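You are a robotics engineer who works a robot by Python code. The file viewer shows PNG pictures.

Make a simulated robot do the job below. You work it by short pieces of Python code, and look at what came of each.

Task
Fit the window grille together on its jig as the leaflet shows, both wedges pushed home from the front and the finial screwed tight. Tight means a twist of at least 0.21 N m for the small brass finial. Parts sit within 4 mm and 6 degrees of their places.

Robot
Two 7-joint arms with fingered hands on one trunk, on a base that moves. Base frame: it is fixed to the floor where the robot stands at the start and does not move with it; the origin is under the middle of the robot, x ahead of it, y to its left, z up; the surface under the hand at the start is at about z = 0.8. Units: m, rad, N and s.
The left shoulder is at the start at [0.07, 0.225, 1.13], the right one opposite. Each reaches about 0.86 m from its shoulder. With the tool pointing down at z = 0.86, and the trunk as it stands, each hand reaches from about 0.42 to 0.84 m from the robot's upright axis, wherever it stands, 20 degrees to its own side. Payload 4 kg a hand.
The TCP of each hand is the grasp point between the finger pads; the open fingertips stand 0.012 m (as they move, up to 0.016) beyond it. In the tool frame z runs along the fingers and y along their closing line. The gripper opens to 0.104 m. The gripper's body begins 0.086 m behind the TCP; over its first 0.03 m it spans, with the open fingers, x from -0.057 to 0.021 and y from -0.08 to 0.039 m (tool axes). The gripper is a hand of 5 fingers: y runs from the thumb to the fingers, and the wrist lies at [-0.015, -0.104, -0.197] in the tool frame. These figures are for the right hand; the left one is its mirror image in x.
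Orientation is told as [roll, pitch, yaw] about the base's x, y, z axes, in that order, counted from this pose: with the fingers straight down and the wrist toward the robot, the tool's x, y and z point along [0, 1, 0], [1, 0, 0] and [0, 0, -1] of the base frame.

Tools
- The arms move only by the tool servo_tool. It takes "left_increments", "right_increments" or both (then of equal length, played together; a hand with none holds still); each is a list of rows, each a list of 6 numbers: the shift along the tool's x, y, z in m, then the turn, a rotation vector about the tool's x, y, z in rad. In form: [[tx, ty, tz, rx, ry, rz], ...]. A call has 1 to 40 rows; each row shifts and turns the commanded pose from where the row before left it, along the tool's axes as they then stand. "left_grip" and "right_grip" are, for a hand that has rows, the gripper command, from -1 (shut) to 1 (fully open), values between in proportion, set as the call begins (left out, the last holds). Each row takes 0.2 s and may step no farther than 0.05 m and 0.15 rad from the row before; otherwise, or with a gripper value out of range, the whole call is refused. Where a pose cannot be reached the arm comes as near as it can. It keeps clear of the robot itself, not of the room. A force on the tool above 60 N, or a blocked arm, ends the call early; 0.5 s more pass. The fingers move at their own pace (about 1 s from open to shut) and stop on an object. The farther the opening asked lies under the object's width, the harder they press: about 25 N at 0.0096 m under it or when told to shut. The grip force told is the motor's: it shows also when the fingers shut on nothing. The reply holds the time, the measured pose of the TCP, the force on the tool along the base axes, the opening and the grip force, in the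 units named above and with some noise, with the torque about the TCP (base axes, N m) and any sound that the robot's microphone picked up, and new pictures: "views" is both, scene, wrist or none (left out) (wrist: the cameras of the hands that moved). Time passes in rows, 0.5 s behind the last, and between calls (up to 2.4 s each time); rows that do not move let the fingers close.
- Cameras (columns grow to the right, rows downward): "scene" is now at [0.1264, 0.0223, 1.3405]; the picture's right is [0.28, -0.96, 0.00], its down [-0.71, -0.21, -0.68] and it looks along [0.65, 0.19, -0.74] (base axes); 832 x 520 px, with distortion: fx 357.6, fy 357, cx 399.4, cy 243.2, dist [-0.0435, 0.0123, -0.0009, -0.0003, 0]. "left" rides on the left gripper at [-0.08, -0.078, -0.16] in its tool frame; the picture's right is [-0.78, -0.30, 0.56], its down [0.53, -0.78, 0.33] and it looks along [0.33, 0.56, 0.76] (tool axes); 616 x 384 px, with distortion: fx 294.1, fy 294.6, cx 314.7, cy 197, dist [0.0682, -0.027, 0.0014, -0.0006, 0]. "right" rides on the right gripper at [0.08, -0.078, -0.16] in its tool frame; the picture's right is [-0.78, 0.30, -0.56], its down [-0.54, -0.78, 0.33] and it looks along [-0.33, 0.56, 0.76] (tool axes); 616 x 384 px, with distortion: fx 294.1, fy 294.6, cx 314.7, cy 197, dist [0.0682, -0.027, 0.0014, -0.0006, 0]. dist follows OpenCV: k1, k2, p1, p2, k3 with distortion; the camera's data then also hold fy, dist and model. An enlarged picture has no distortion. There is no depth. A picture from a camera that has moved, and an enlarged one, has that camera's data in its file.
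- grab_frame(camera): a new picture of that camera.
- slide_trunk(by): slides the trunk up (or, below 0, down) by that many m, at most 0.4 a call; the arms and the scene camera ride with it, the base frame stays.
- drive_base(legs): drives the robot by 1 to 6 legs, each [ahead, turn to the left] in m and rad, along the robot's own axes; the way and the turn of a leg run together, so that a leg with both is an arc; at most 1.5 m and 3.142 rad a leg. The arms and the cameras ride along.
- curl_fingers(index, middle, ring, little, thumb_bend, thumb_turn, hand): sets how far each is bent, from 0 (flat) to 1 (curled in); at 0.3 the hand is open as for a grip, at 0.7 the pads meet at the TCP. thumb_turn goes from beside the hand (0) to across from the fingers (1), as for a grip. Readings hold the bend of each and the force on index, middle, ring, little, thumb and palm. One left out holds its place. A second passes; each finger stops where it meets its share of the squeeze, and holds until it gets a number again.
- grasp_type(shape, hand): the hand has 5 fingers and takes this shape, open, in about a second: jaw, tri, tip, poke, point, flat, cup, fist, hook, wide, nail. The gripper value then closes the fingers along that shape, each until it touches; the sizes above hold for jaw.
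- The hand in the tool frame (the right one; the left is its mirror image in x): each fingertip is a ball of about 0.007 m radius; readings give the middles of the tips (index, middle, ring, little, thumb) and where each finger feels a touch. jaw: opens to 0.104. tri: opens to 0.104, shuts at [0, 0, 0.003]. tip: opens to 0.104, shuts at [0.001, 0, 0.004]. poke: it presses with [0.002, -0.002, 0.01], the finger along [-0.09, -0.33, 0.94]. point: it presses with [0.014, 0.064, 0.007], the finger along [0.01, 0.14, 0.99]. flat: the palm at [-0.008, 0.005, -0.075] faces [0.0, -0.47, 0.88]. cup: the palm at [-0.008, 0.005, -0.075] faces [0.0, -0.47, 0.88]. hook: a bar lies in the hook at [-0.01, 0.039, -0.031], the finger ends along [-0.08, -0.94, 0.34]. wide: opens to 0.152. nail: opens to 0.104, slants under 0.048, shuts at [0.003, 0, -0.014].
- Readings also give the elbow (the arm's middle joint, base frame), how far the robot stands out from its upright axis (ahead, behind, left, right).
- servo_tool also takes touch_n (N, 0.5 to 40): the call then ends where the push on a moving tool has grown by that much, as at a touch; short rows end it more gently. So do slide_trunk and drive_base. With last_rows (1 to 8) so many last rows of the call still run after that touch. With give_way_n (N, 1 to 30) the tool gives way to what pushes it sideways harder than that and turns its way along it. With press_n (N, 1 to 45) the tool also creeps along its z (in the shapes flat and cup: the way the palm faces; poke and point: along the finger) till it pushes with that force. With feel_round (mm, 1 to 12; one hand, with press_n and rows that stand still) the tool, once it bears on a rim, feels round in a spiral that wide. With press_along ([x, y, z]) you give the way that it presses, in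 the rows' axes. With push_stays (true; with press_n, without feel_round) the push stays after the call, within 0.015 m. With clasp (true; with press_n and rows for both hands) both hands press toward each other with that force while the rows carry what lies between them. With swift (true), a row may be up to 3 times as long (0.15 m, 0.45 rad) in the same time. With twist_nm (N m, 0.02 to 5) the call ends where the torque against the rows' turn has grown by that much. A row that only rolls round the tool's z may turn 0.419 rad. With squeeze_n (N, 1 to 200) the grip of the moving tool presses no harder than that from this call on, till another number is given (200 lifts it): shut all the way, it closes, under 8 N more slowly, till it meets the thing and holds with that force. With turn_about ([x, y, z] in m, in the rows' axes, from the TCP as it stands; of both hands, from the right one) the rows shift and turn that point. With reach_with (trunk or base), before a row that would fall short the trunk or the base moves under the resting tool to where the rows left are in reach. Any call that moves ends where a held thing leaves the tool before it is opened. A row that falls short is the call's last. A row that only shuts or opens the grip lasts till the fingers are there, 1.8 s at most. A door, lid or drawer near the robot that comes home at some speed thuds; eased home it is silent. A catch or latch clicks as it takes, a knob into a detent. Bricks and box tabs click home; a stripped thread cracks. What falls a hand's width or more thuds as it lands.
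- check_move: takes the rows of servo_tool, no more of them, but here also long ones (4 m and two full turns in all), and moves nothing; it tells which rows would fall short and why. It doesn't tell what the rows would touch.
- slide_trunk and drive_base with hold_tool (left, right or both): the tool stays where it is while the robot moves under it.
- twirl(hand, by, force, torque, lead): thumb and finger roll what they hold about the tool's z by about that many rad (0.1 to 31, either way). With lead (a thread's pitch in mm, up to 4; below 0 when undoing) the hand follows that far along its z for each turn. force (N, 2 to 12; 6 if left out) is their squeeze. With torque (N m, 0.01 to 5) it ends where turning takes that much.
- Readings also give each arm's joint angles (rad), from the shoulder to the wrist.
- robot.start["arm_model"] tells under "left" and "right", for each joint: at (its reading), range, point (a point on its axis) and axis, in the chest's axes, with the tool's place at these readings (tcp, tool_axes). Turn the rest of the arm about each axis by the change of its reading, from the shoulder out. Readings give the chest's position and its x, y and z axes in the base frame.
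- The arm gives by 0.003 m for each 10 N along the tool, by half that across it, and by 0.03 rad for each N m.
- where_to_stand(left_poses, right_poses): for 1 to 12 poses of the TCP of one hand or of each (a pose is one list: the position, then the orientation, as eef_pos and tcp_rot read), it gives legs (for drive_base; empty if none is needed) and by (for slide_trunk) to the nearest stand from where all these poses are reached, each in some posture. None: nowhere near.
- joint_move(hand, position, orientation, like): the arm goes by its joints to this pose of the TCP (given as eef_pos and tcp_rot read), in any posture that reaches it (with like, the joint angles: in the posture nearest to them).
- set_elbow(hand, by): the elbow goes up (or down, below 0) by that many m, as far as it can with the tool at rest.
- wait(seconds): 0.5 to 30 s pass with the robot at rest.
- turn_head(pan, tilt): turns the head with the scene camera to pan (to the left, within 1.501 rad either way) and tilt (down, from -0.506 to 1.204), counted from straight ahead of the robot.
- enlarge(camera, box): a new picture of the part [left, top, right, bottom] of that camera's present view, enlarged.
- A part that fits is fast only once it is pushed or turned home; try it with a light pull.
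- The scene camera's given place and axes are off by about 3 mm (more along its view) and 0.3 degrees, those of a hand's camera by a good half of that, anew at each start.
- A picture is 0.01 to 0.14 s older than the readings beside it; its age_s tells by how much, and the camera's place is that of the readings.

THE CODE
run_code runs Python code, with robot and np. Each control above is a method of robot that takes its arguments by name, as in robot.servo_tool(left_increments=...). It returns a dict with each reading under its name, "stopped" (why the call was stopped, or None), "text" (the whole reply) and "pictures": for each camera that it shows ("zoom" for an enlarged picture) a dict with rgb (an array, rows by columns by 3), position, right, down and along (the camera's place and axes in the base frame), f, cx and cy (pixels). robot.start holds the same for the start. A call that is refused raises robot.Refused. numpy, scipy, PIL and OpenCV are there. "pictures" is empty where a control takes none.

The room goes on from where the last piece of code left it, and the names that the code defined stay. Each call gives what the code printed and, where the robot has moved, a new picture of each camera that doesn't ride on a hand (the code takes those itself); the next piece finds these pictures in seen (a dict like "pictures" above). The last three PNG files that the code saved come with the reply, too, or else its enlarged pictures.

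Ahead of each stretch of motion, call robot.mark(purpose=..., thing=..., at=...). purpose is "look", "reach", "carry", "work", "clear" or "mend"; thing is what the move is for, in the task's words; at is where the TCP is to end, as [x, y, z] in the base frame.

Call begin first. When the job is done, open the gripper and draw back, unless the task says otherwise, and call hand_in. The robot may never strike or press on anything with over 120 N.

Request:
begin()

```text
The code runs in /workdir/runs/start0.
t: 0.0
left_eef_pos: [0.4925, 0.3207, 1.1721]
left_tcp_rot: [-0.001, 0.0, 0.0]
left_wrist_force: [0.1, 0.0, -0.1]
left_ft_torque: [-0.02, -0.01, 0.0]
left_width: 0.1036
left_grip_force: 0.0
left_shape: jaw
left_bend: [0.3, 0.3, 0.3, 0.3, 0.3, 0.97]
left_finger forces: [0.0, 0.0, 0.1, 0.0, 0.1, 0.1]
left_fingertips: [[-0.0061, 0.0583, 0.0028], [0.0106, 0.0584, 0.0043], [0.0276, 0.0595, -0.0004], [0.0428, 0.0565, -0.0191], [-0.0004, -0.0593, 0.0019]]
left_joint angles: [1.456, 0.948, -0.553, 1.866, 1.243, -2.011, 0.625]
left_elbow: [0.2718, 0.4848, 1.1228]
right_eef_pos: [0.6289, -0.0398, 1.1657]
right_tcp_rot: [0.0, -0.001, 0.001]
right_wrist_force: [-0.1, -0.6, -0.2]
right_ft_torque: [0.02, -0.01, 0.01]
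right_width: 0.1034
right_grip_force: 0.0
right_shape: jaw
right_bend: [0.3, 0.3, 0.3, 0.3, 0.3, 0.97]
right_finger forces: [0.1, 0.0, 0.0, 0.0, 0.0, 0.1]
right_fingertips: [[0.0055, 0.0578, 0.0028], [-0.0108, 0.0588, 0.0039], [-0.0279, 0.059, 0.0006], [-0.0425, 0.0569, -0.019], [-0.0002, -0.0587, 0.0016]]
right_joint angles: [1.506, -0.003, -0.571, 1.279, 0.468, -2.011, 0.611]
right_elbow: [0.4, -0.2134, 1.122]
trunk travel left (down, up): [-0.625, 0.315]
robot x, y, heading: [-0.0001, -0.0002, 0.0]
stands out: [0.704, 0.27, 0.568, 0.308]
chest position: [0.0001, -0.0006, 1.1301]
chest axes: [[1.0, 0.0, -0.0002], [0.0, 1.0, -0.0002], [0.0002, 0.0002, 1.0]]
head pan, tilt: [0.283, 0.829]
at 0 s; pictures: scene
```

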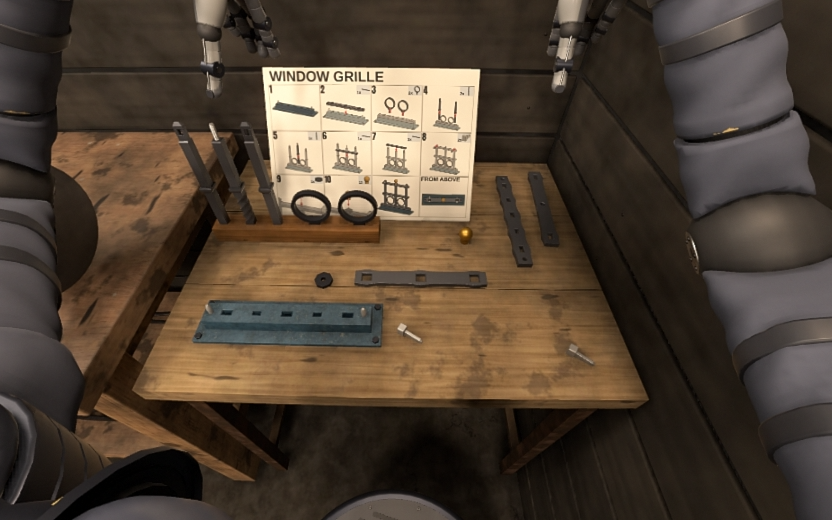

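```python
from PIL import Image
import os
print(robot.start.keys())
print(robot.start['arm_model'])
def sv(p,name):
    Image.fromarray(p['rgb']).save(name)
r=robot.enlarge(camera='scene',box=[255,60,490,230])
print(r['text'])
p=r['pictures']['zoom'];print(p.keys(),p['rgb'].shape)
sv(p,'a.png')
r=robot.enlarge(camera='scene',box=[262,80,372,175]);sv(r['pictures']['zoom'],'b.png')
r=robot.enlarge(camera='scene',box=[368,80,478,175]);sv(r['pictures']['zoom'],'c.png')
```

```text
dict_keys(['stopped', 'text', 't', 'left_eef_pos', 'left_tcp_rot', 'left_wrist_force', 'left_ft_torque', 'left_width', 'left_grip_force', 'left_shape', 'left_bend', 'left_finger forces', 'left_fingertips', 'left_joint angles', 'left_elbow', 'right_eef_pos', 'right_tcp_rot', 'right_wrist_force', 'right_ft_torque', 'right_width', 'right_grip_force', 'right_shape', 'right_bend', 'right_finger forces', 'right_fingertips', 'right_joint angles', 'right_elbow', 'trunk travel left (down, up)', 'robot x, y, heading', 'stands out', 'chest position', 'chest axes', 'head pan, tilt', 'pictures', 'arm_model'])
{'left': {'at': [1.45473, 0.94736, -0.55292, 1.86611, 1.2425, -2.0101, 0.62535], 'range': [[-1.15192, 2.96706], [-0.40143, 2.56563], [-2.56563, 2.56563], [0.03491, 2.51327], [-2.86234, 2.86234], [-2.00713, 2.00713], [-3.00197, 3.00197]], 'point': [[0.0698, 0.1548, 0.0001], [0.0698, 0.2248, 0.0001], [0.1272, 0.3052, -0.0065], [0.2716, 0.4866, -0.0062], [0.3185, 0.4478, 0.0746], [0.3882, 0.3362, 0.2393], [0.4213, 0.3362, 0.1954]], 'axis': [[0.0, -1.0, -0.0002], [0.1155, -0.0002, 0.9933], [-0.5799, -0.8119, 0.0673], [0.6256, -0.4967, -0.6016], [-0.3306, 0.5297, -0.7811], [-0.4673, -0.8109, -0.3522], [-0.6016, -0.0003, 0.7988]], 'slides': [False, False, False, False, False, False, False], 'tcp': [0.4926, 0.3212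, 0.042], 'tool_axes': [[-0.0005, 1.0, 0.0], [1.0, 0.0005, -0.0003], [-0.0003, 0.0, -1.0]]}, 'right': {'at': [1.50604, -0.00384, -0.57072, 1.27968, 0.46705, -2.0101, 0.61017], 'range': [[-1.15192, 2.96706], [-0.40143, 2.56563], [-2.56563, 2.56563], [0.03491, 2.51327], [-2.86234, 2.86234], [-2.00713, 2.00713], [-3.00197, 3.00197]], 'point': [[0.0698, -0.1552, 0.0001], [0.0698, -0.2252, 0.0], [0.1686, -0.2248, -0.0063], [0.4001, -0.2131, -0.0045], [0.4523, -0.1647, 0.0675], [0.5232, -0.0554, 0.2332], [0.5563, -0.0554, 0.1893]], 'axis': [[0.0, -1.0, -0.0002], [-0.0645, 0.0002, -0.9979], [0.9979, 0.0039, -0.0645], [0.0382, -0.8416, 0.5387], [0.3365, 0.5184, 0.7861], [0.4577, -0.8196, 0.3446], [0.6018, 0.0003, -0.7987]], 'slides': [False, False, False, False, False, False, False], 'tcp': [0.6277, -0.0403, 0.0359], 'tool_axes': [[-0.0002, 1.0, 0.0002], [1.0, 0.0002, -0.0001], [-0.0001, 0.0002, -1.0]]}}
2.99 times; it has an f, cx and cy of its own
dict_keys(['position', 'right', 'down', 'along', 'f', 'cx', 'cy', 'age_s', 'rgb']) (518, 832, 3)
at 0 s; pictures: a.png, b.png, c.png
```

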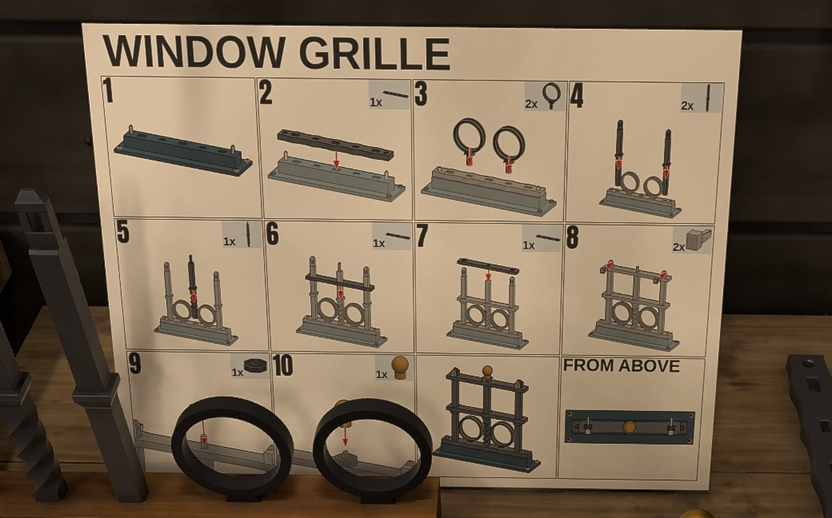

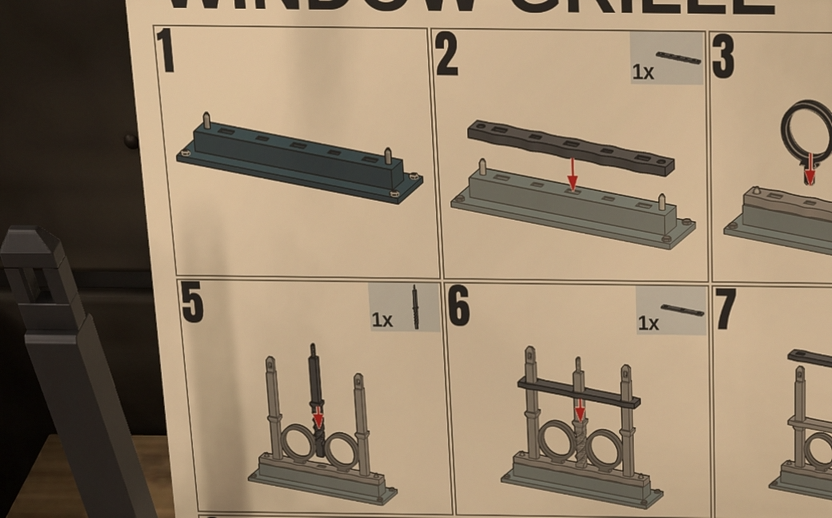

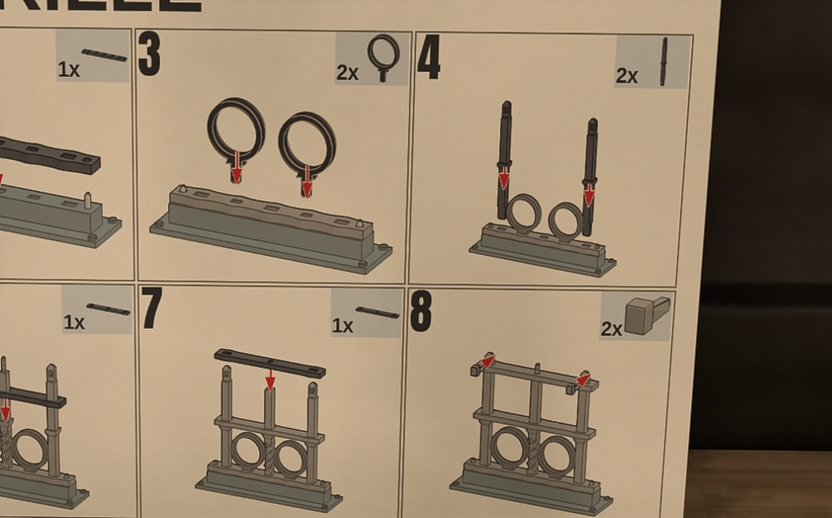

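```python
def zoom(box,name,cam='scene'):
    r=robot.enlarge(camera=cam,box=box)
    p=r['pictures']['zoom']; sv(p,name); return p
Z={}
Z['a']=zoom([370,170,480,225],'a.png')
Z['b']=zoom([265,165,385,245],'b.png')
Z['c']=zoom([160,110,300,250],'c.png')
```

```text
at 0 s; pictures: a.png, b.png, c.png
```

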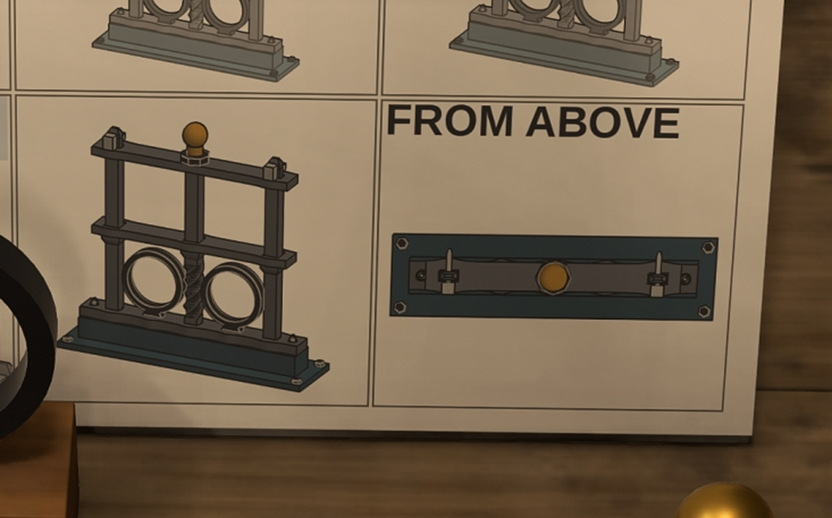

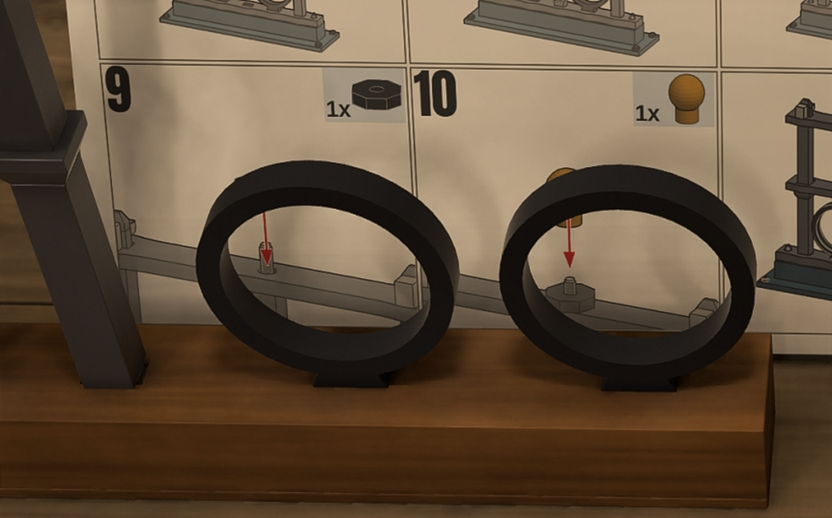

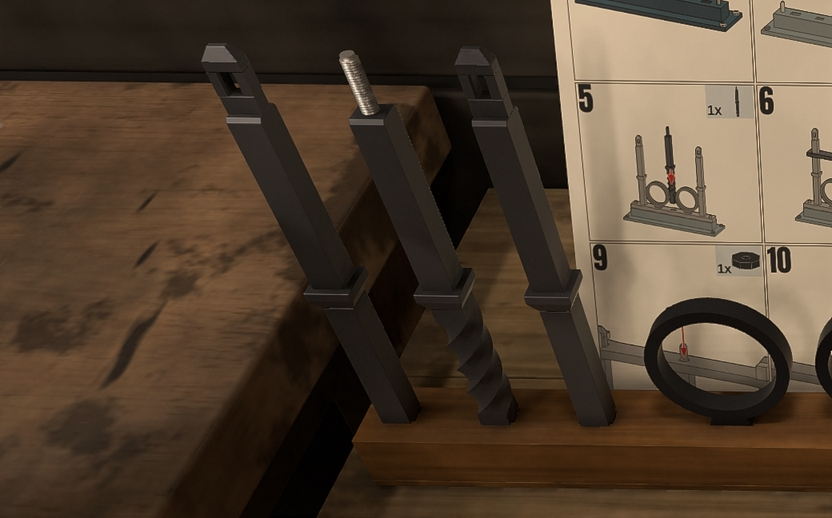

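```python
Z['jig']=zoom([185,265,395,365],'a.png')
Z['mid']=zoom([345,215,495,305],'b.png')
Z['rails']=zoom([450,160,600,275],'c.png')
```

```text
at 0 s; pictures: a.png, b.png, c.png
```

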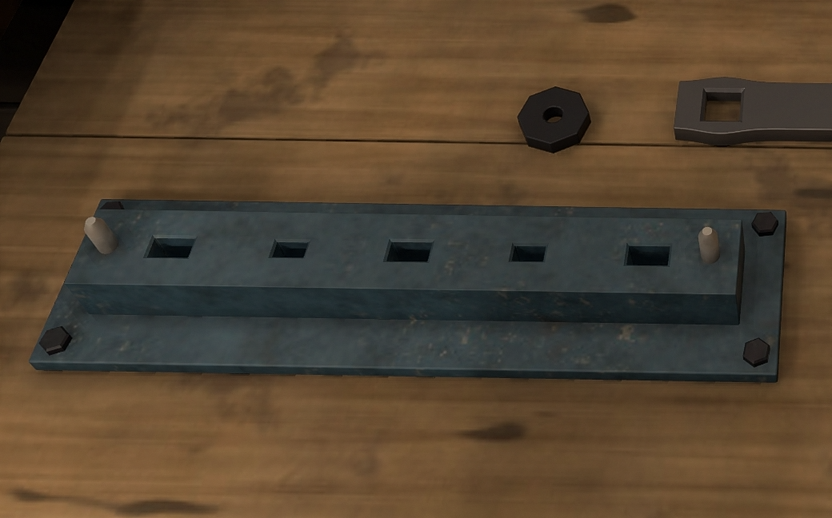

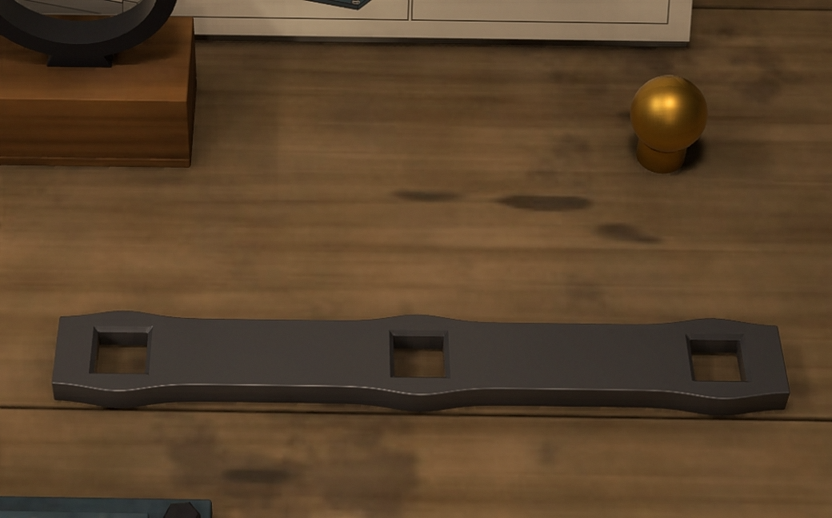

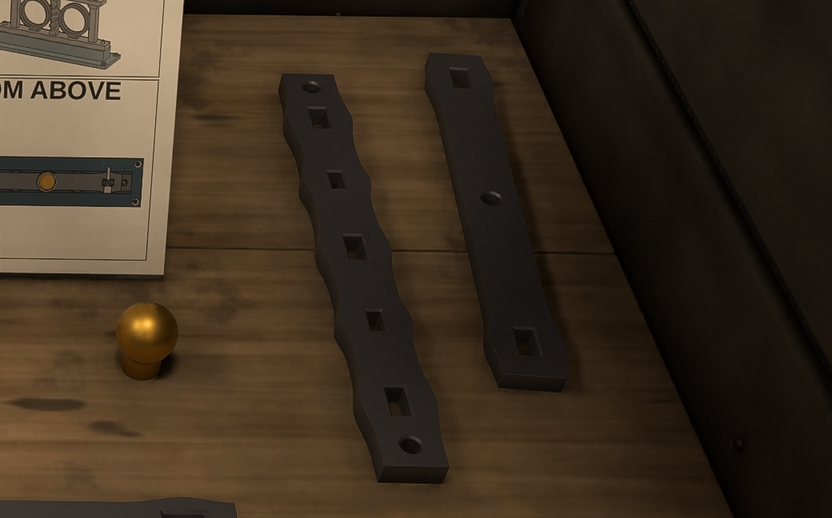

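```python
Z['w1']=zoom([375,305,445,355],'a.png')
Z['w2']=zoom([548,330,618,380],'b.png')
r=robot.grab_frame(camera='left'); L0=r['pictures']['left']
r=robot.grab_frame(camera='right'); R0=r['pictures']['right']
print({k:v for k,v in L0.items() if k!='rgb'})
print({k:v for k,v in robot.start['pictures']['scene'].items() if k!='rgb'})
Image.fromarray(np.vstack([L0['rgb'],R0['rgb']])).save('c.png')
```

```text
{'position': array([0.4168, 0.2423, 1.3323]), 'right': array([-0.2948, -0.7769, -0.5565]), 'down': array([-0.7777,  0.5333, -0.3327]), 'along': array([ 0.5552,  0.3347, -0.7614]), 'f': 294.1, 'cx': 314.7, 'cy': 197.0, 'fy': 294.6, 'dist': array([ 0.0682, -0.027 ,  0.0014, -0.0006,  0.    ]), 'model': 'radial', 'age_s': 0.047}
{'position': array([0.1264, 0.0223, 1.3405]), 'right': array([ 2.784e-01, -9.605e-01,  1.000e-04]), 'down': array([-0.7079, -0.2053, -0.6758]), 'along': array([ 0.6491,  0.1881, -0.7371]), 'f': 357.6, 'cx': 399.4, 'cy': 243.2, 'fy': 357.0, 'dist': array([-0.0435,  0.0123, -0.0009, -0.0003,  0.    ]), 'model': 'radial', 'age_s': 0.039}
at 0 s; pictures: a.png, b.png, c.png
```

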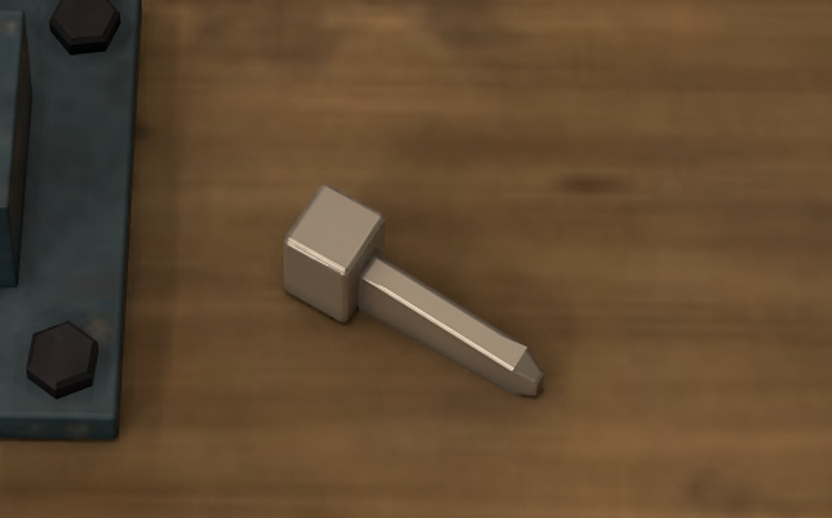

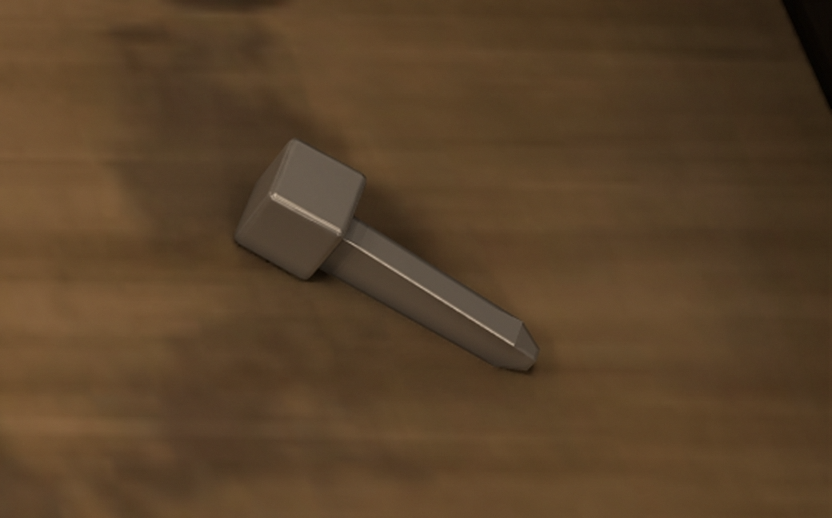

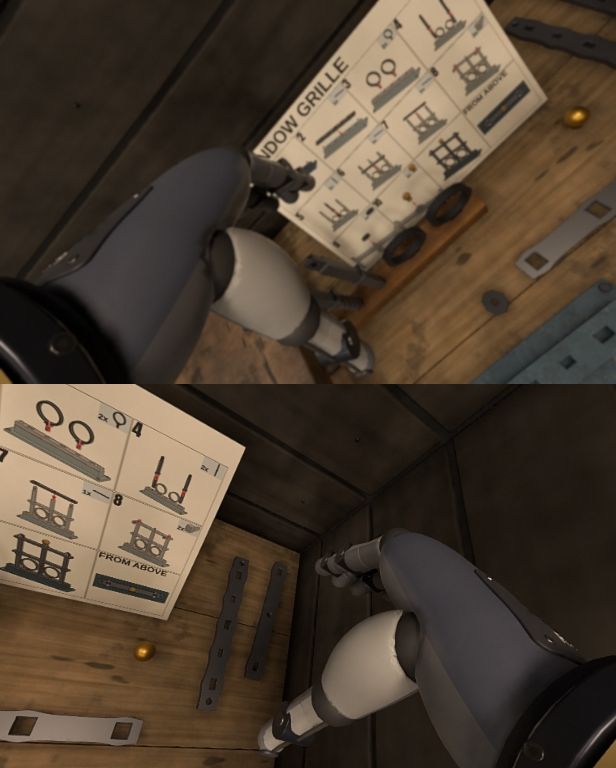

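```python
import cv2
from scipy.spatial.transform import Rotation as Rot
np.set_printoptions(precision=4,suppress=True,linewidth=150)
def ray(p,u,v):
    if 'dist' in p and p.get('dist') is not None and np.any(np.array(p['dist'])!=0):
        K=np.array([[p['f'],0,p['cx']],[0,p.get('fy',p['f']),p['cy']],[0,0,1.]])
        x,y=cv2.undistortPoints(np.array([[[u,v]]],float),K,np.array(p['dist'],float))[0,0]
    else:
        x=(u-p['cx'])/p['f'];y=(v-p['cy'])/p.get('fy',p['f'])
    d=np.array(p['along'])+x*np.array(p['right'])+y*np.array(p['down'])
    return np.array(p['position'],float),d/np.linalg.norm(d)
def onz(p,u,v,z):
    o,d=ray(p,u,v); return o+d*(z-o[2])/d[2]
def onplane(p,u,v,pt,n):
    o,d=ray(p,u,v); n=np.array(n,float); return o+d*((np.array(pt)-o)@n)/(d@n)
def proj(p,X):
    X=np.atleast_2d(np.array(X,float))-np.array(p['position'])
    c=np.stack([X@np.array(p['right']),X@np.array(p['down']),X@np.array(p['along'])],1)
    K=np.array([[p['f'],0,p['cx']],[0,p.get('fy',p['f']),p['cy']],[0,0,1.]])
    dist=np.array(p['dist'],float) if p.get('dist') is not None else np.zeros(5)
    uv,_=cv2.projectPoints(c,np.zeros(3),np.zeros(3),K,dist)
    uv=uv[:,0]
    return uv[0] if len(uv)==1 else uv
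def tri(*obs):
    A=np.zeros((3,3));b=np.zeros(3);R=[]
    for p,u,v in obs:
        o,d=ray(p,u,v);M=np.eye(3)-np.outer(d,d);A+=M;b+=M@o;R.append((o,M))
    X=np.linalg.solve(A,b)
    return X,np.array([np.linalg.norm(M@(X-o)) for o,M in R])
S0=robot.start['pictures']['scene']
Z['Lmid']=zoom([470,170,616,330],'a.png','left')
Z['Rmid']=zoom([0,240,200,384],'b.png','right')
Z['Rrails']=zoom([130,160,330,340],'c.png','right')
print({k:v for k,v in Z['Lmid'].items() if k!='rgb'},Z['Lmid']['rgb'].shape)
print({k:v for k,v in Z['mid'].items() if k!='rgb'})
```

```text
{'position': array([0.4168, 0.2423, 1.3323]), 'right': array([-0.2948, -0.7769, -0.5565]), 'down': array([-0.7777,  0.5333, -0.3327]), 'along': array([ 0.5552,  0.3347, -0.7614]), 'f': 726.4, 'cx': -146.2, 'cy': 65.8, 'age_s': 0.047} (385, 616, 3)
{'position': array([0.1264, 0.0223, 1.3405]), 'right': array([ 0.2784, -0.9605,  0.0001]), 'down': array([-0.7079, -0.2053, -0.6758]), 'along': array([ 0.6491,  0.1881, -0.7371]), 'f': 1975.6, 'cx': 301.2, 'cy': 165.6, 'age_s': 0.039}
at 0 s; pictures: a.png, b.png, c.png
```

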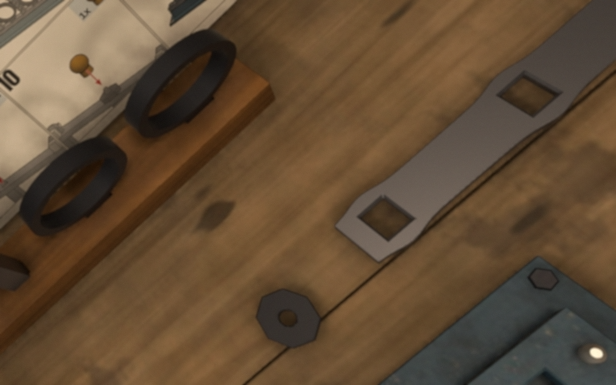

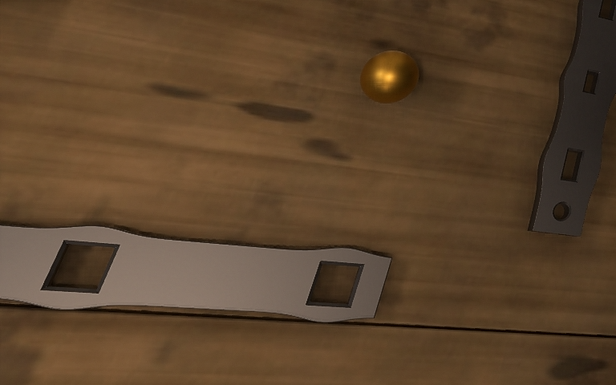

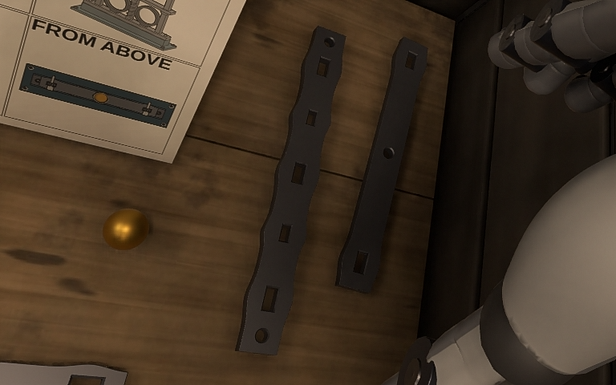

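```python
print('midL',tri((Z['mid'],122,351),(Z['Lmid'],386,217)))
print('midM',tri((Z['mid'],419,354),(Z['Lmid'],529,94),(Z['Rmid'],81,266)))
print('midR',tri((Z['mid'],717,358),(Z['Rmid'],335,284)))
print('bot far',tri((Z['rails'],311,87),(Z['Rrails'],329,42)))
print('bot near',tri((Z['rails'],410,444),(Z['Rrails'],261,335)))
print('top mid',tri((Z['rails'],490,198),(Z['Rrails'],389,153)))
print('washer',tri((Z['jig'],553,115),(Z['Lmid'],288,318)))
print('finial',tri((Z['mid'],669,113),(Z['Rmid'],390,76)))
print('pinR',tri((Z['jig'],707,230),(Z['Lmid'],596,353)))
print('knot',tri((Z['mid'],545,203),(Z['Rmid'],275,112)))
print('knot2',tri((Z['jig'],606,13),(Z['Lmid'],215,215)))
print('table corners')
for uv in [(134,393),(648,401),(546,163),(240,160)]: print(onz(S0,*uv,0.8))
Z['Ljig']=zoom([460,270,616,384],'a.png','left')
Z['Lbars']=zoom([280,170,500,350],'b.png','left')
```

```text
midL (array([0.4911, 0.1904, 0.8162]), array([0.0006, 0.0006]))
midM (array([0.5178, 0.0948, 0.8152]), array([0.0007, 0.0008, 0.001 ]))
midR (array([ 0.5441, -0.0007,  0.8156]), array([0.0008, 0.0008]))
bot far (array([ 0.8528, -0.0223,  0.8201]), array([0., 0.]))
bot near (array([ 0.6147, -0.0862,  0.8178]), array([0.0002, 0.0002]))
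top mid (array([ 0.7914, -0.1172,  0.8166]), array([0.0006, 0.0006]))
washer (array([0.4638, 0.2654, 0.8155]), array([0.0008, 0.0008]))
finial (array([0.6384, 0.0324, 0.829 ]), array([0.0004, 0.0004]))
pinR (array([0.3999, 0.1615, 0.8597]), array([0.0006, 0.0006]))
knot (array([0.6034, 0.0687, 0.8066]), array([0.0004, 0.0004]))
knot2 (array([0.5349, 0.2693, 0.8086]), array([0.0005, 0.0005]))
table corners
[0.1954 0.4591 0.8   ]
[ 0.3987 -0.2836  0.8   ]
[ 0.9821 -0.1283  0.8   ]
[0.7716 0.6473 0.8   ]
at 0 s; pictures: a.png, b.png
```

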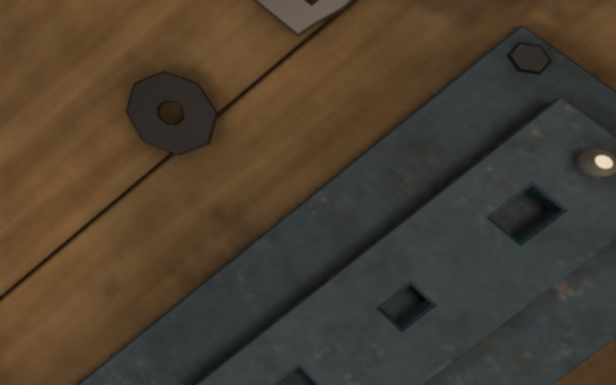

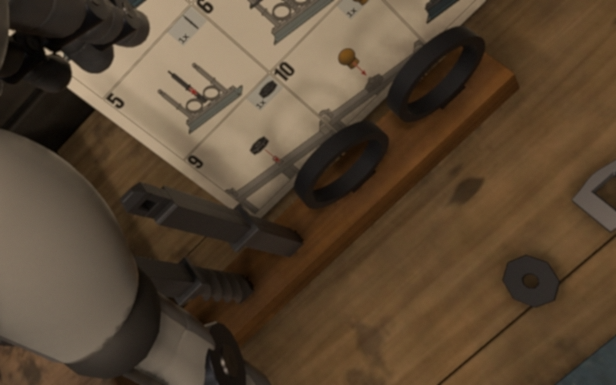

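```python
def zoomat(X,half,name,cam='scene',ref=None):
    if ref is None:
        ref=robot.grab_frame(camera=cam)['pictures'][cam]
    u,v=proj(ref,X)
    H,W=ref['rgb'].shape[:2]
    hw=half;hh=half*H/W
    box=[max(0,u-hw),max(0,v-hh),min(W,u+hw),min(H,v+hh)]
    return zoom([int(round(b)) for b in box],name,cam)
Z['jL']=zoom([190,285,280,345],'a.png')
Z['jR']=zoom([300,290,390,350],'b.png')
Z['jM']=zoom([245,285,335,345],'c.png')
print(Z['jL']['f'])
```

```text
3006.2
at 0 s; pictures: a.png, b.png, c.png
```

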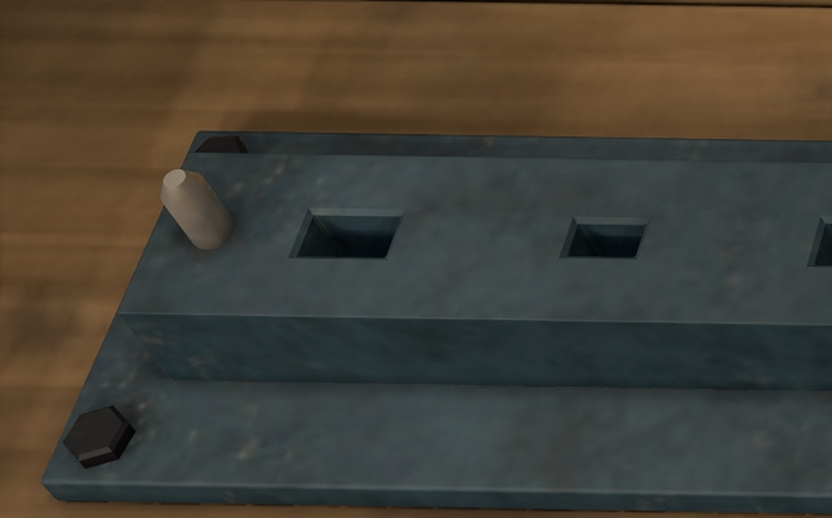

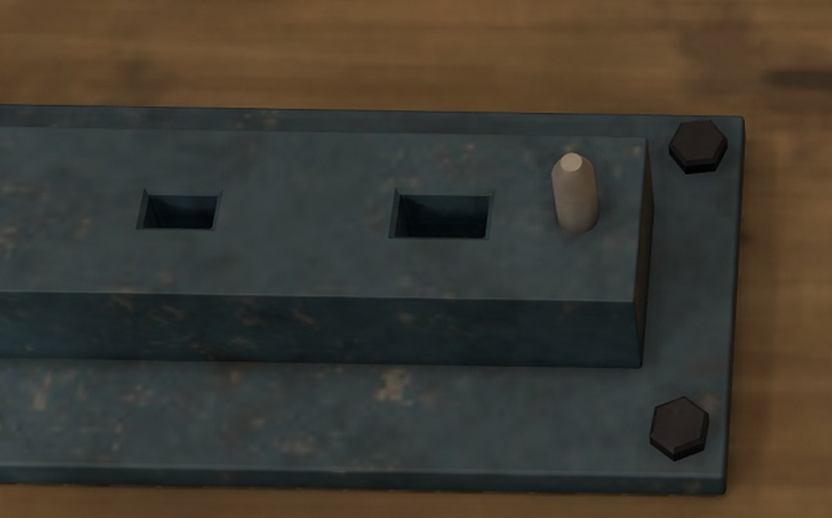

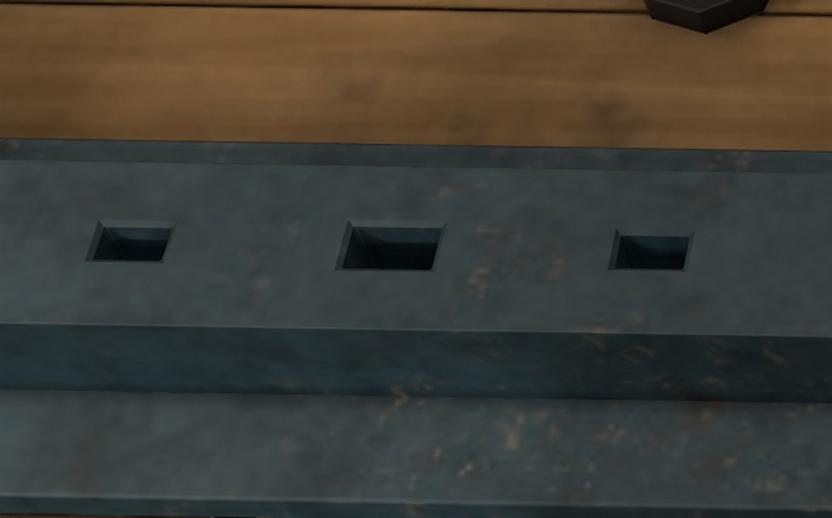

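```python
print('pinR top',tri((Z['jR'],571,162),(Z['Ljig'],603,161)))
print('hole5',tri((Z['jR'],442,214),(Z['Ljig'],527,213)))
print('hole4',tri((Z['jR'],180,210),(Z['Ljig'],406,306)))
print('corner top far right',tri((Z['jR'],645,138),(Z['Ljig'],561,99)))
print('plate far right',tri((Z['jR'],743,118),(Z['Ljig'],522,27)))
zt=0.839
def quad(p,pts,z):
    P=np.array([onz(p,*q,z) for q in pts]);return P
for nm,p,pts in [('h1',Z['jL'],[(308,208),(406,210),(386,259),(289,257)]),('h2',Z['jL'],[(573,217),(650,218),(636,258),(559,257)]),
   ('h3',Z['jM'],[(348,220),(447,223),(433,271),(335,269)]),('h4',Z['jM'],[(615,230),(694,232),(687,271),(608,269)]),('h5',Z['jR'],[(395,188),(495,190),(488,240),(388,238)])]:
    P=quad(p,pts,zt);print(nm,P.mean(0),np.linalg.norm(P-np.roll(P,-1,0),axis=1))
print('pinL',onz(Z['jL'],175,178,0.860),onz(Z['jL'],211,232,zt),'pinR',onz(Z['jR'],571,162,0.860),onz(Z['jR'],577,216,zt))
Z['btop']=zoom([165,115,270,180],'a.png')
Z['bbot']=zoom([190,175,295,245],'b.png')
Z['ring']=zoom([282,180,387,246],'c.png')
```

```text
pinR top (array([0.4   , 0.1615, 0.8588]), array([0.0005, 0.0005]))
hole5 (array([0.393 , 0.1861, 0.8406]), array([0.0004, 0.0004]))
hole4 (array([0.3799, 0.2339, 0.8407]), array([0.0007, 0.0007]))
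corner top far right (array([0.4196, 0.1554, 0.8399]), array([0.0007, 0.0007]))
plate far right (array([0.4448, 0.1448, 0.8138]), array([0.0008, 0.0008]))
h1 [0.3425 0.3783 0.839 ] [0.0191 0.0108 0.0186 0.0108]
h2 [0.3555 0.3304 0.839 ] [0.0149 0.0088 0.0147 0.0088]
h3 [0.3684 0.2823 0.839 ] [0.0191 0.0105 0.0186 0.0107]
h4 [0.3812 0.2343 0.839 ] [0.0151 0.0085 0.015  0.0085]
h5 [0.3941 0.1864 0.839 ] [0.019  0.0108 0.0188 0.0108]
pinL [0.3349 0.4013 0.86  ] [0.3355 0.4036 0.839 ] pinR [0.3996 0.1608 0.86  ] [0.4008 0.1617 0.839 ]
at 0 s; pictures: a.png, b.png, c.png
```

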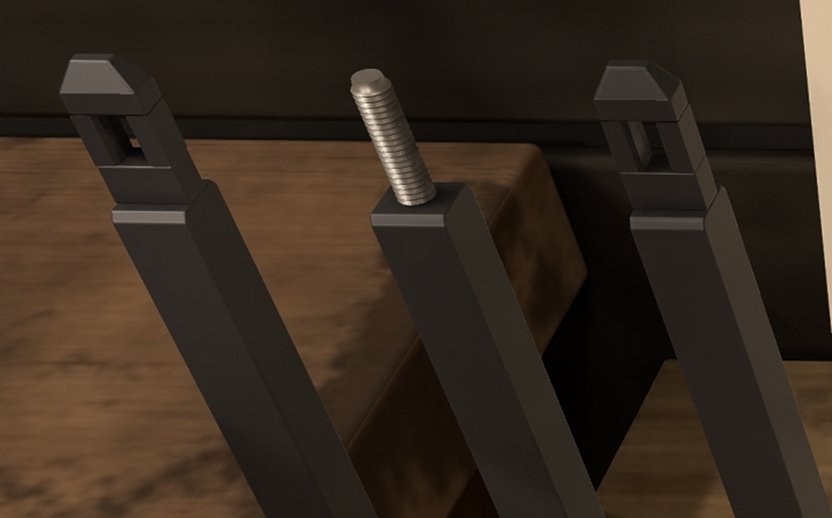

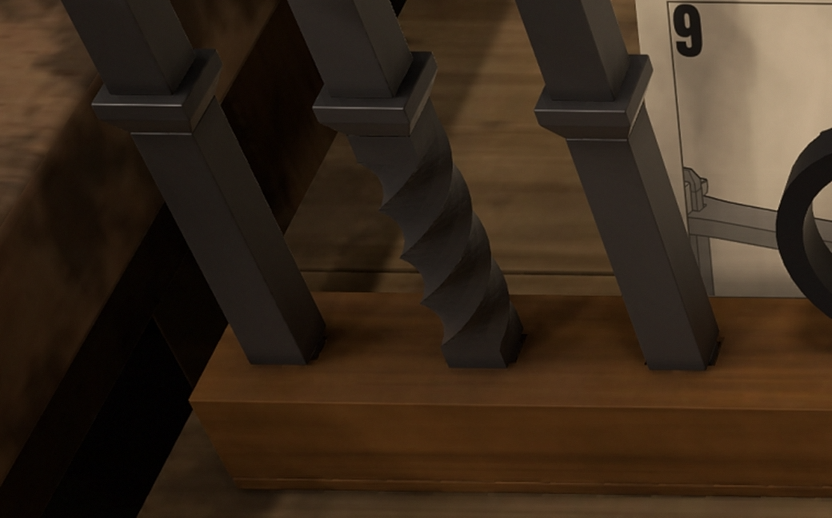

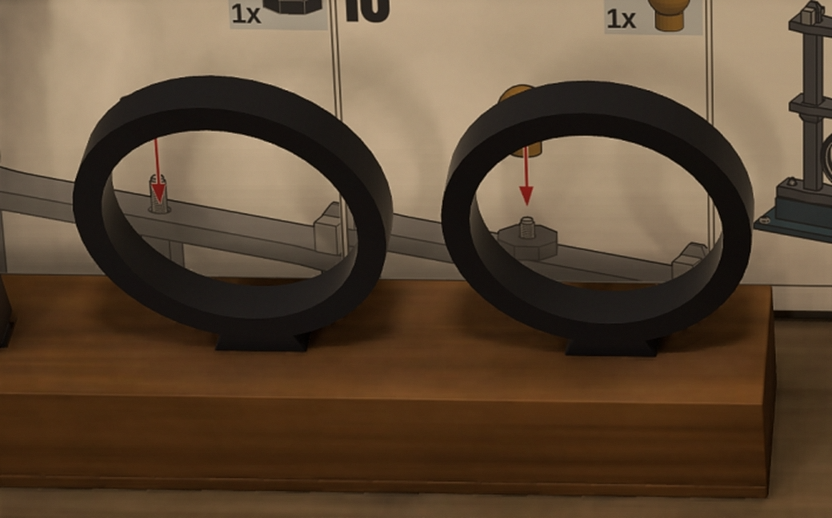

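```python
TH=np.radians(15.05)
U=np.array([np.cos(TH),np.sin(TH),0]);V=np.array([-np.sin(TH),np.cos(TH),0]);Zv=np.array([0,0,1.])
def T(X): X=np.array(X,float); return np.stack([X@U,X@V,X[...,2]],-1)
def B(u,v=None,z=None):
    if v is None: u,v,z=u
    return u*U+v*V+z*Zv
print('rack FR top corner',[T(tri((Z['ring'],774,403),(Z['Lbars'],516,80))[0])],tri((Z['ring'],774,403),(Z['Lbars'],516,80))[1])
print('rack FR bottom corner',T(onz(Z['ring'],768,497,0.807)))
print('rack FL bottom',T(onz(Z['bbot'],239,489,0.807)))
u0=T(onz(Z['ring'],768,497,0.807))[0]
print('rack top front right',T(onplane(Z['ring'],774,403,B(u0,0,0),U)),'left',T(onplane(Z['bbot'],190,401,B(u0,0,0),U)))
X,e=tri((Z['btop'],626,63),(Z['Lbars'],130,197));print('bar3 top',T(X),e)
for zr in [0.839,0.842]:
  print('zr',zr)
  print('rack back right',T(onz(Z['ring'],772,286,zr)),T(onz(Z['ring'],774,403,zr)),T(onz(Z['bbot'],190,401,zr)))
  for nm,p,pts in [('bar1',Z['bbot'],[(250,363),(308,364),(326,330)]),('bar2',Z['bbot'],[(448,366),(507,367),(522,333)]),('bar3',Z['bbot'],[(649,369),(707,370),(718,336)]),('ring1',Z['ring'],[(215,350),(306,351)]),('ring2',Z['ring'],[(565,355),(657,356)])]:
    print(nm,T(quad(p,pts,zr)).round(4).tolist())
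print('jig centre',T([0.3684,0.2823,0.839]))
for nm,X in [('midL',[0.4911,0.1904,0.8162]),('midM',[0.5178,0.0948,0.8152]),('midR',[0.5441,-0.0007,0.8156]),('botfar',[0.8528,-0.0223,0.8201]),('botnear',[0.6147,-0.0862,0.8178]),('top',[0.7914,-0.1172,0.8166]),('washer',[0.4638,0.2654,0.8155]),('fin',[0.6384,0.0324,0.829])]: print(nm,T(X))
for uv in [(134,393),(648,401),(546,163),(240,160)]: print(T(onz(S0,*uv,0.807)))
print('leaflet bottom',T(onz(Z['a'],752,441,0.807)))
X,e=tri((S0,480,69),(R0,245,448-384));print('leaflet top right',T(X),e)
print('w1',T(onz(Z['w1'],335,230,0.825)),T(onz(Z['w1'],535,385,0.81)))
print('w2',T(onz(Z['w2'],318,187,0.825)),T(onz(Z['w2'],532,360,0.81)))
```

```text
rack FR top corner [array([0.6118, 0.0394, 0.8433])] [0.0042 0.0042]
rack FR bottom corner [0.6156 0.0388 0.807 ]
rack FL bottom [0.6152 0.3703 0.807 ]
rack top front right [0.6156 0.0358 0.8419] left [0.6156 0.3707 0.8414]
bar3 top [0.6308 0.2401 1.0646] [0.0013 0.0013]
zr 0.839
rack back right [0.6613 0.039  0.839 ] [0.6185 0.0361 0.839 ] [0.618  0.3725 0.839 ]
bar1 [[0.6329, 0.3616, 0.839], [0.6329, 0.3455, 0.839], [0.6464, 0.3452, 0.839]]
bar2 [[0.6328, 0.3068, 0.839], [0.6328, 0.2905, 0.839], [0.6462, 0.2904, 0.839]]
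bar3 [[0.6327, 0.2514, 0.839], [0.6327, 0.2354, 0.839], [0.6461, 0.2356, 0.839]]
ring1 [[0.6346, 0.1803, 0.839], [0.6347, 0.157, 0.839]]
ring2 [[0.6346, 0.0905, 0.839], [0.6347, 0.0669, 0.839]]
zr 0.842
rack back right [0.6581 0.0387 0.842 ] [0.6155 0.0358 0.842 ] [0.6151 0.3702 0.842 ]
bar1 [[0.6299, 0.3594, 0.842], [0.6298, 0.3434, 0.842], [0.6433, 0.3431, 0.842]]
bar2 [[0.6298, 0.3049, 0.842], [0.6297, 0.2887, 0.842], [0.6431, 0.2886, 0.842]]
bar3 [[0.6297, 0.2498, 0.842], [0.6296, 0.2339, 0.842], [0.643, 0.2342, 0.842]]
ring1 [[0.6316, 0.1792, 0.842], [0.6317, 0.1559, 0.842]]
ring2 [[0.6315, 0.0899, 0.842], [0.6316, 0.0665, 0.842]]
jig centre [0.4291 0.177  0.839 ]
midL [0.5237 0.0563 0.8162]
midM [ 0.5247 -0.0429  0.8152]
midR [ 0.5253 -0.142   0.8156]
botfar [ 0.8178 -0.243   0.8201]
botnear [ 0.5712 -0.2429  0.8178]
top [ 0.7338 -0.3187  0.8166]
washer [0.5168 0.1359 0.8155]
fin [ 0.6249 -0.1345  0.829 ]
[0.3056 0.3874 0.807 ]
[ 0.309  -0.3727  0.807 ]
[ 0.9049 -0.3742  0.807 ]
[0.903  0.4191 0.807 ]
leaflet bottom [ 0.6832 -0.1513  0.807 ]
leaflet top right [ 0.8227 -0.1494  1.0716] [0.0002 0.0002]
w1 [ 0.4162 -0.0102  0.825 ] [ 0.3982 -0.0419  0.81  ]
w2 [ 0.3833 -0.278   0.825 ] [ 0.3628 -0.3098  0.81  ]
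at 0 s; pictures: none, as the robot has not moved
```

```python
def svb(p,name,g=0.55):
    a=(255*(p['rgb']/255.)**g).astype(np.uint8);Image.fromarray(a).save(name)
Z['wall']=zoom([470,0,790,200],'a.png');svb(Z['wall'],'a.png')
svb(R0,'b.png')
svb(S0,'c.png')
```

```text
at 0 s; pictures: a.png, b.png, c.png
```

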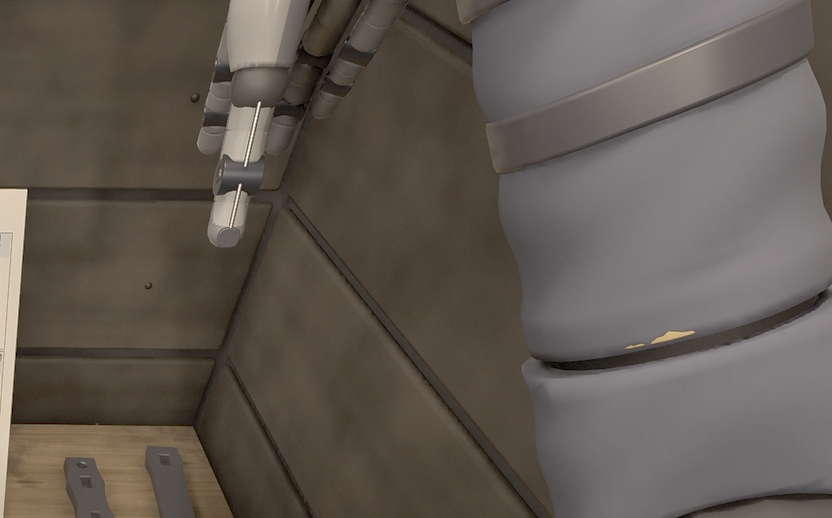

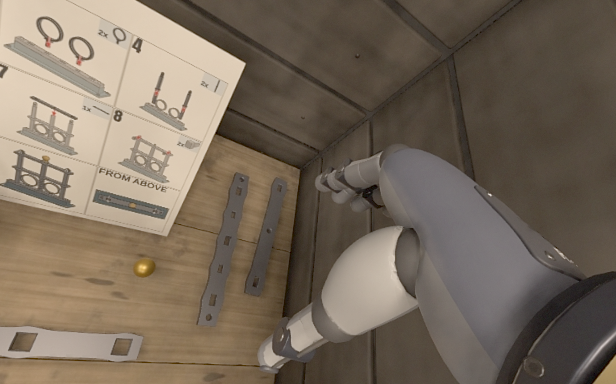

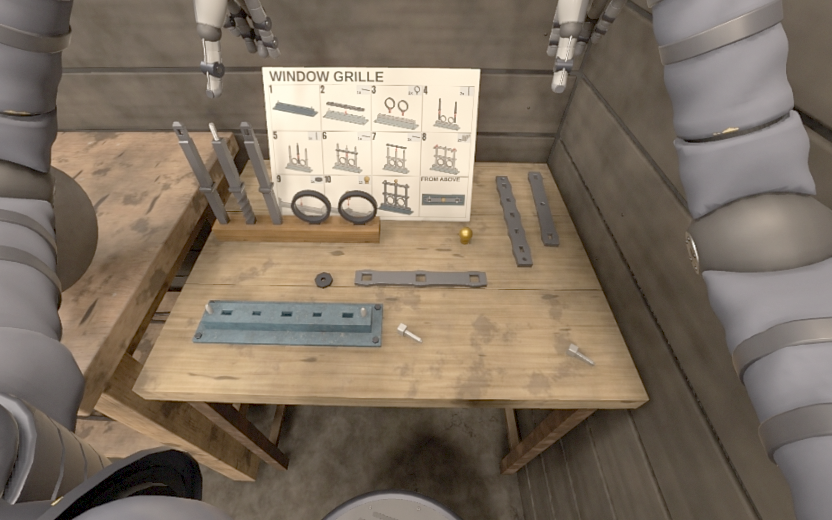

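```python
for nm,a,b in [('corner1',(281,196),(447,54)),('corner2',(221,354),(368,115)),('nail',(195,97),(357,56)),('nail2',(148,286),(303,118)),('tablecorner',(194,427),(300,170))]:
    X,e=tri((Z['wall'],*a),(R0,*b));print(nm,T(X),e)
# floor line of the right wall
for uv in [(513,480),(516,515)]: print('floor',T(onz(S0,*uv,0)))
print('leg',T(onz(S0,505,472,0)),T(onz(S0,283,468,0)),T(onz(S0,250,478,0)))
AM=robot.start['arm_model']
def fk(side,q):
    m=AM[side];R=np.eye(3);t=np.zeros(3);pts=[];ax=[]
    for i in range(7):
        p=np.array(m['point'][i]);a=np.array(m['axis'][i]);a=a/np.linalg.norm(a)
        pts.append(R@p+t);ax.append(R@a)
        Ri=Rot.from_rotvec(a*(q[i]-m['at'][i])).as_matrix()
        t=t+R@(p-Ri@p);R=R@Ri
    return R@np.array(m['tcp'])+t,R@np.array(m['tool_axes']).T,np.array(pts),np.array(ax)
R00=np.array([[0,1,0],[1,0,0],[0,0,-1.]]).T
def Rz(a): return Rot.from_rotvec([0,0,a]).as_matrix()
def Rrpy(rpy): return Rot.from_euler('xyz',rpy).as_matrix()@R00
def rpyR(R): return Rot.from_matrix(R@R00.T).as_euler('xyz')
def Rt(yaw_deg,tx=0,ty=0):
    # tool orientation: yaw in table frame, then tilts about the tool's x and y (deg)
    return Rz(TH+np.radians(yaw_deg))@R00@Rot.from_euler('XY',np.radians([tx,ty])).as_matrix()
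from scipy.optimize import least_squares
def ik_all(side,P,R,stand,n=12,seed=0,q0=None):
    # stand: u,v,heading in table frame (deg), chest z
    c=B(stand[0],stand[1],stand[3]);Rc=Rz(TH+np.radians(stand[2]))
    Pc=Rc.T@(P-c);Rcc=Rc.T@R
    rg=np.array(AM[side]['range']);rng=np.random.default_rng(seed);out=[]
    mid=rg.mean(1);hw=(rg[:,1]-rg[:,0])/2
    for k in range(n):
        qi=np.clip(np.array(q0 if q0 is not None else AM[side]['at'])+(rng.normal(size=7)*0.9 if k else 0),rg[:,0]+.02,rg[:,1]-.02)
        def f(q):
            p,r,_,_=fk(side,q)
            return np.r_[(p-Pc)*10,Rot.from_matrix(r@Rcc.T).as_rotvec()*2,0.02*((q-mid)/hw)**3]
        s=least_squares(f,qi,bounds=(rg[:,0],rg[:,1]),max_nfev=40)
        if np.linalg.norm(s.fun[:6])<0.02:
            _,_,pts,_=fk(side,s.x)
            out.append((np.min(np.minimum(s.x-rg[:,0],rg[:,1]-s.x)),s.x,T(c+Rc@pts[3]),T(c+Rc@pts[5])))
    out.sort(key=lambda o:-o[0]);return out
print(fk('right',AM['right']['at'])[:2])
```

```text
corner1 [ 0.8134 -0.3251  1.1447] [0.0681 0.0681]
corner2 [ 1.1352 -0.5164  0.8009] [0.0545 0.0545]
nail [ 0.9027 -0.2831  1.11  ] [0.0011 0.0011]
nail2 [ 0.9044 -0.2893  0.9561] [0. 0.]
tablecorner [ 0.9006 -0.3746  0.8075] [0.0007 0.0007]
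floor [ 0.3316 -0.3719  0.    ]
floor [ 0.2393 -0.3642  0.    ]
leg [ 0.3539 -0.3499  0.    ] [0.3511 0.3729 0.    ] [0.3195 0.4731 0.    ]
(array([ 0.6277, -0.0403,  0.0359]), array([[-0.0002,  1.    , -0.0001],
       [ 1.    ,  0.0002,  0.0002],
       [ 0.0002, -0.0001, -1.    ]]))
at 0 s; pictures: none, as the robot has not moved
```

```python
for nm,a,b in [('corner1',(281,196),(368,115)),('corner2',(221,354),(322,153))]:
    X,e=tri((Z['wall'],*a),(R0,*b));print(nm,T(X),e)
PR={'botpick':(B(0.6945,-0.243,0.82),Rt(-90)),'botplace':(B(0.429,0.177,0.853),Rt(0)),'midpick':(B(0.525,-0.076,0.82),Rt(0)),'midhigh':(B(0.429,0.144,1.10),Rt(0)),
'toppick':(B(0.734,-0.319,0.82),Rt(-90)),'w1':(B(0.416,-0.01,0.825),Rt(-29)),'w2':(B(0.383,-0.278,0.825),Rt(-29)),'wi1':(B(0.37,0.077,1.06),Rt(90)),'wi2':(B(0.37,0.277,1.06),Rt(90)),
'washer':(B(0.517,0.136,0.82),Rt(90,0,20)),'fin':(B(0.625,-0.1345,0.83),Rt(0))}
PL={'ring1':(B(0.638,0.1675,0.91),Rt(0)),'ring2':(B(0.638,0.078,0.91),Rt(0)),'ringp':(B(0.429,0.227,0.92),Rt(0)),'bar1':(B(0.638,0.35,1.06),Rt(0)),'barp':(B(0.429,0.277,1.07),Rt(0)),'barp2':(B(0.429,0.077,1.07),Rt(0))}
def pose6(P,R): return list(map(float,np.r_[P,rpyR(R)]))
for k,(P,R) in PR.items():
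    r=robot.where_to_stand(right_poses=[pose6(P,R)]);print('R',k,r['text'])
for k,(P,R) in PL.items():
    r=robot.where_to_stand(left_poses=[pose6(P,R)]);print('L',k,r['text'])
r=robot.where_to_stand(right_poses=[pose6(*v) for v in PR.values()]);print(r['text'])
print(Rt(90,0,20).T@np.array([U,V,Zv]).T)
```

```text
corner1 [ 0.9066 -0.3777  1.0337] [0.0029 0.0029]
corner2 [ 0.9085 -0.3796  0.8863] [0.0003 0.0003]
R botpick legs: [[0.0, 0.785], [0.2121, 0.0], [0.0, -0.785]]
by: 0.0
R botplace legs: [[0.0, -1.571], [-0.075, 0.0], [0.0, 1.571]]
by: 0.0
R midpick legs: []
by: 0.0
R midhigh legs: [[0.0, -1.571], [-0.075, 0.0], [0.0, 1.571]]
by: 0.0
R toppick legs: [[0.225, 0.0]]
by: 0.0
R w1 legs: []
by: 0.0
R w2 legs: []
by: 0.0
R wi1 legs: []
by: 0.0
R wi2 legs: [[0.0, -1.571], [-0.075, 0.0], [0.0, 1.571]]
by: 0.0
R washer legs: [[0.0, 0.464], [0.1677, 0.0], [0.0, -0.464]]
by: 0.0
R fin legs: [[0.075, 0.0]]
by: 0.0
L ring1 legs: []
by: 0.0
L ring2 legs: []
by: 0.0
L ringp legs: [[0.0, -1.571], [0.075, 0.0], [0.0, 1.571]]
by: 0.0
L bar1 legs: []
by: 0.0
L barp legs: []
by: 0.0
L barp2 legs: []
by: 0.0
legs: [[0.15, 0.0], [0.0, 0.524]]
by: 0.2
[[-0.9397 -0.      0.342 ]
 [ 0.      1.      0.    ]
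 [-0.342   0.     -0.9397]]
at 0 s; pictures: scene
```

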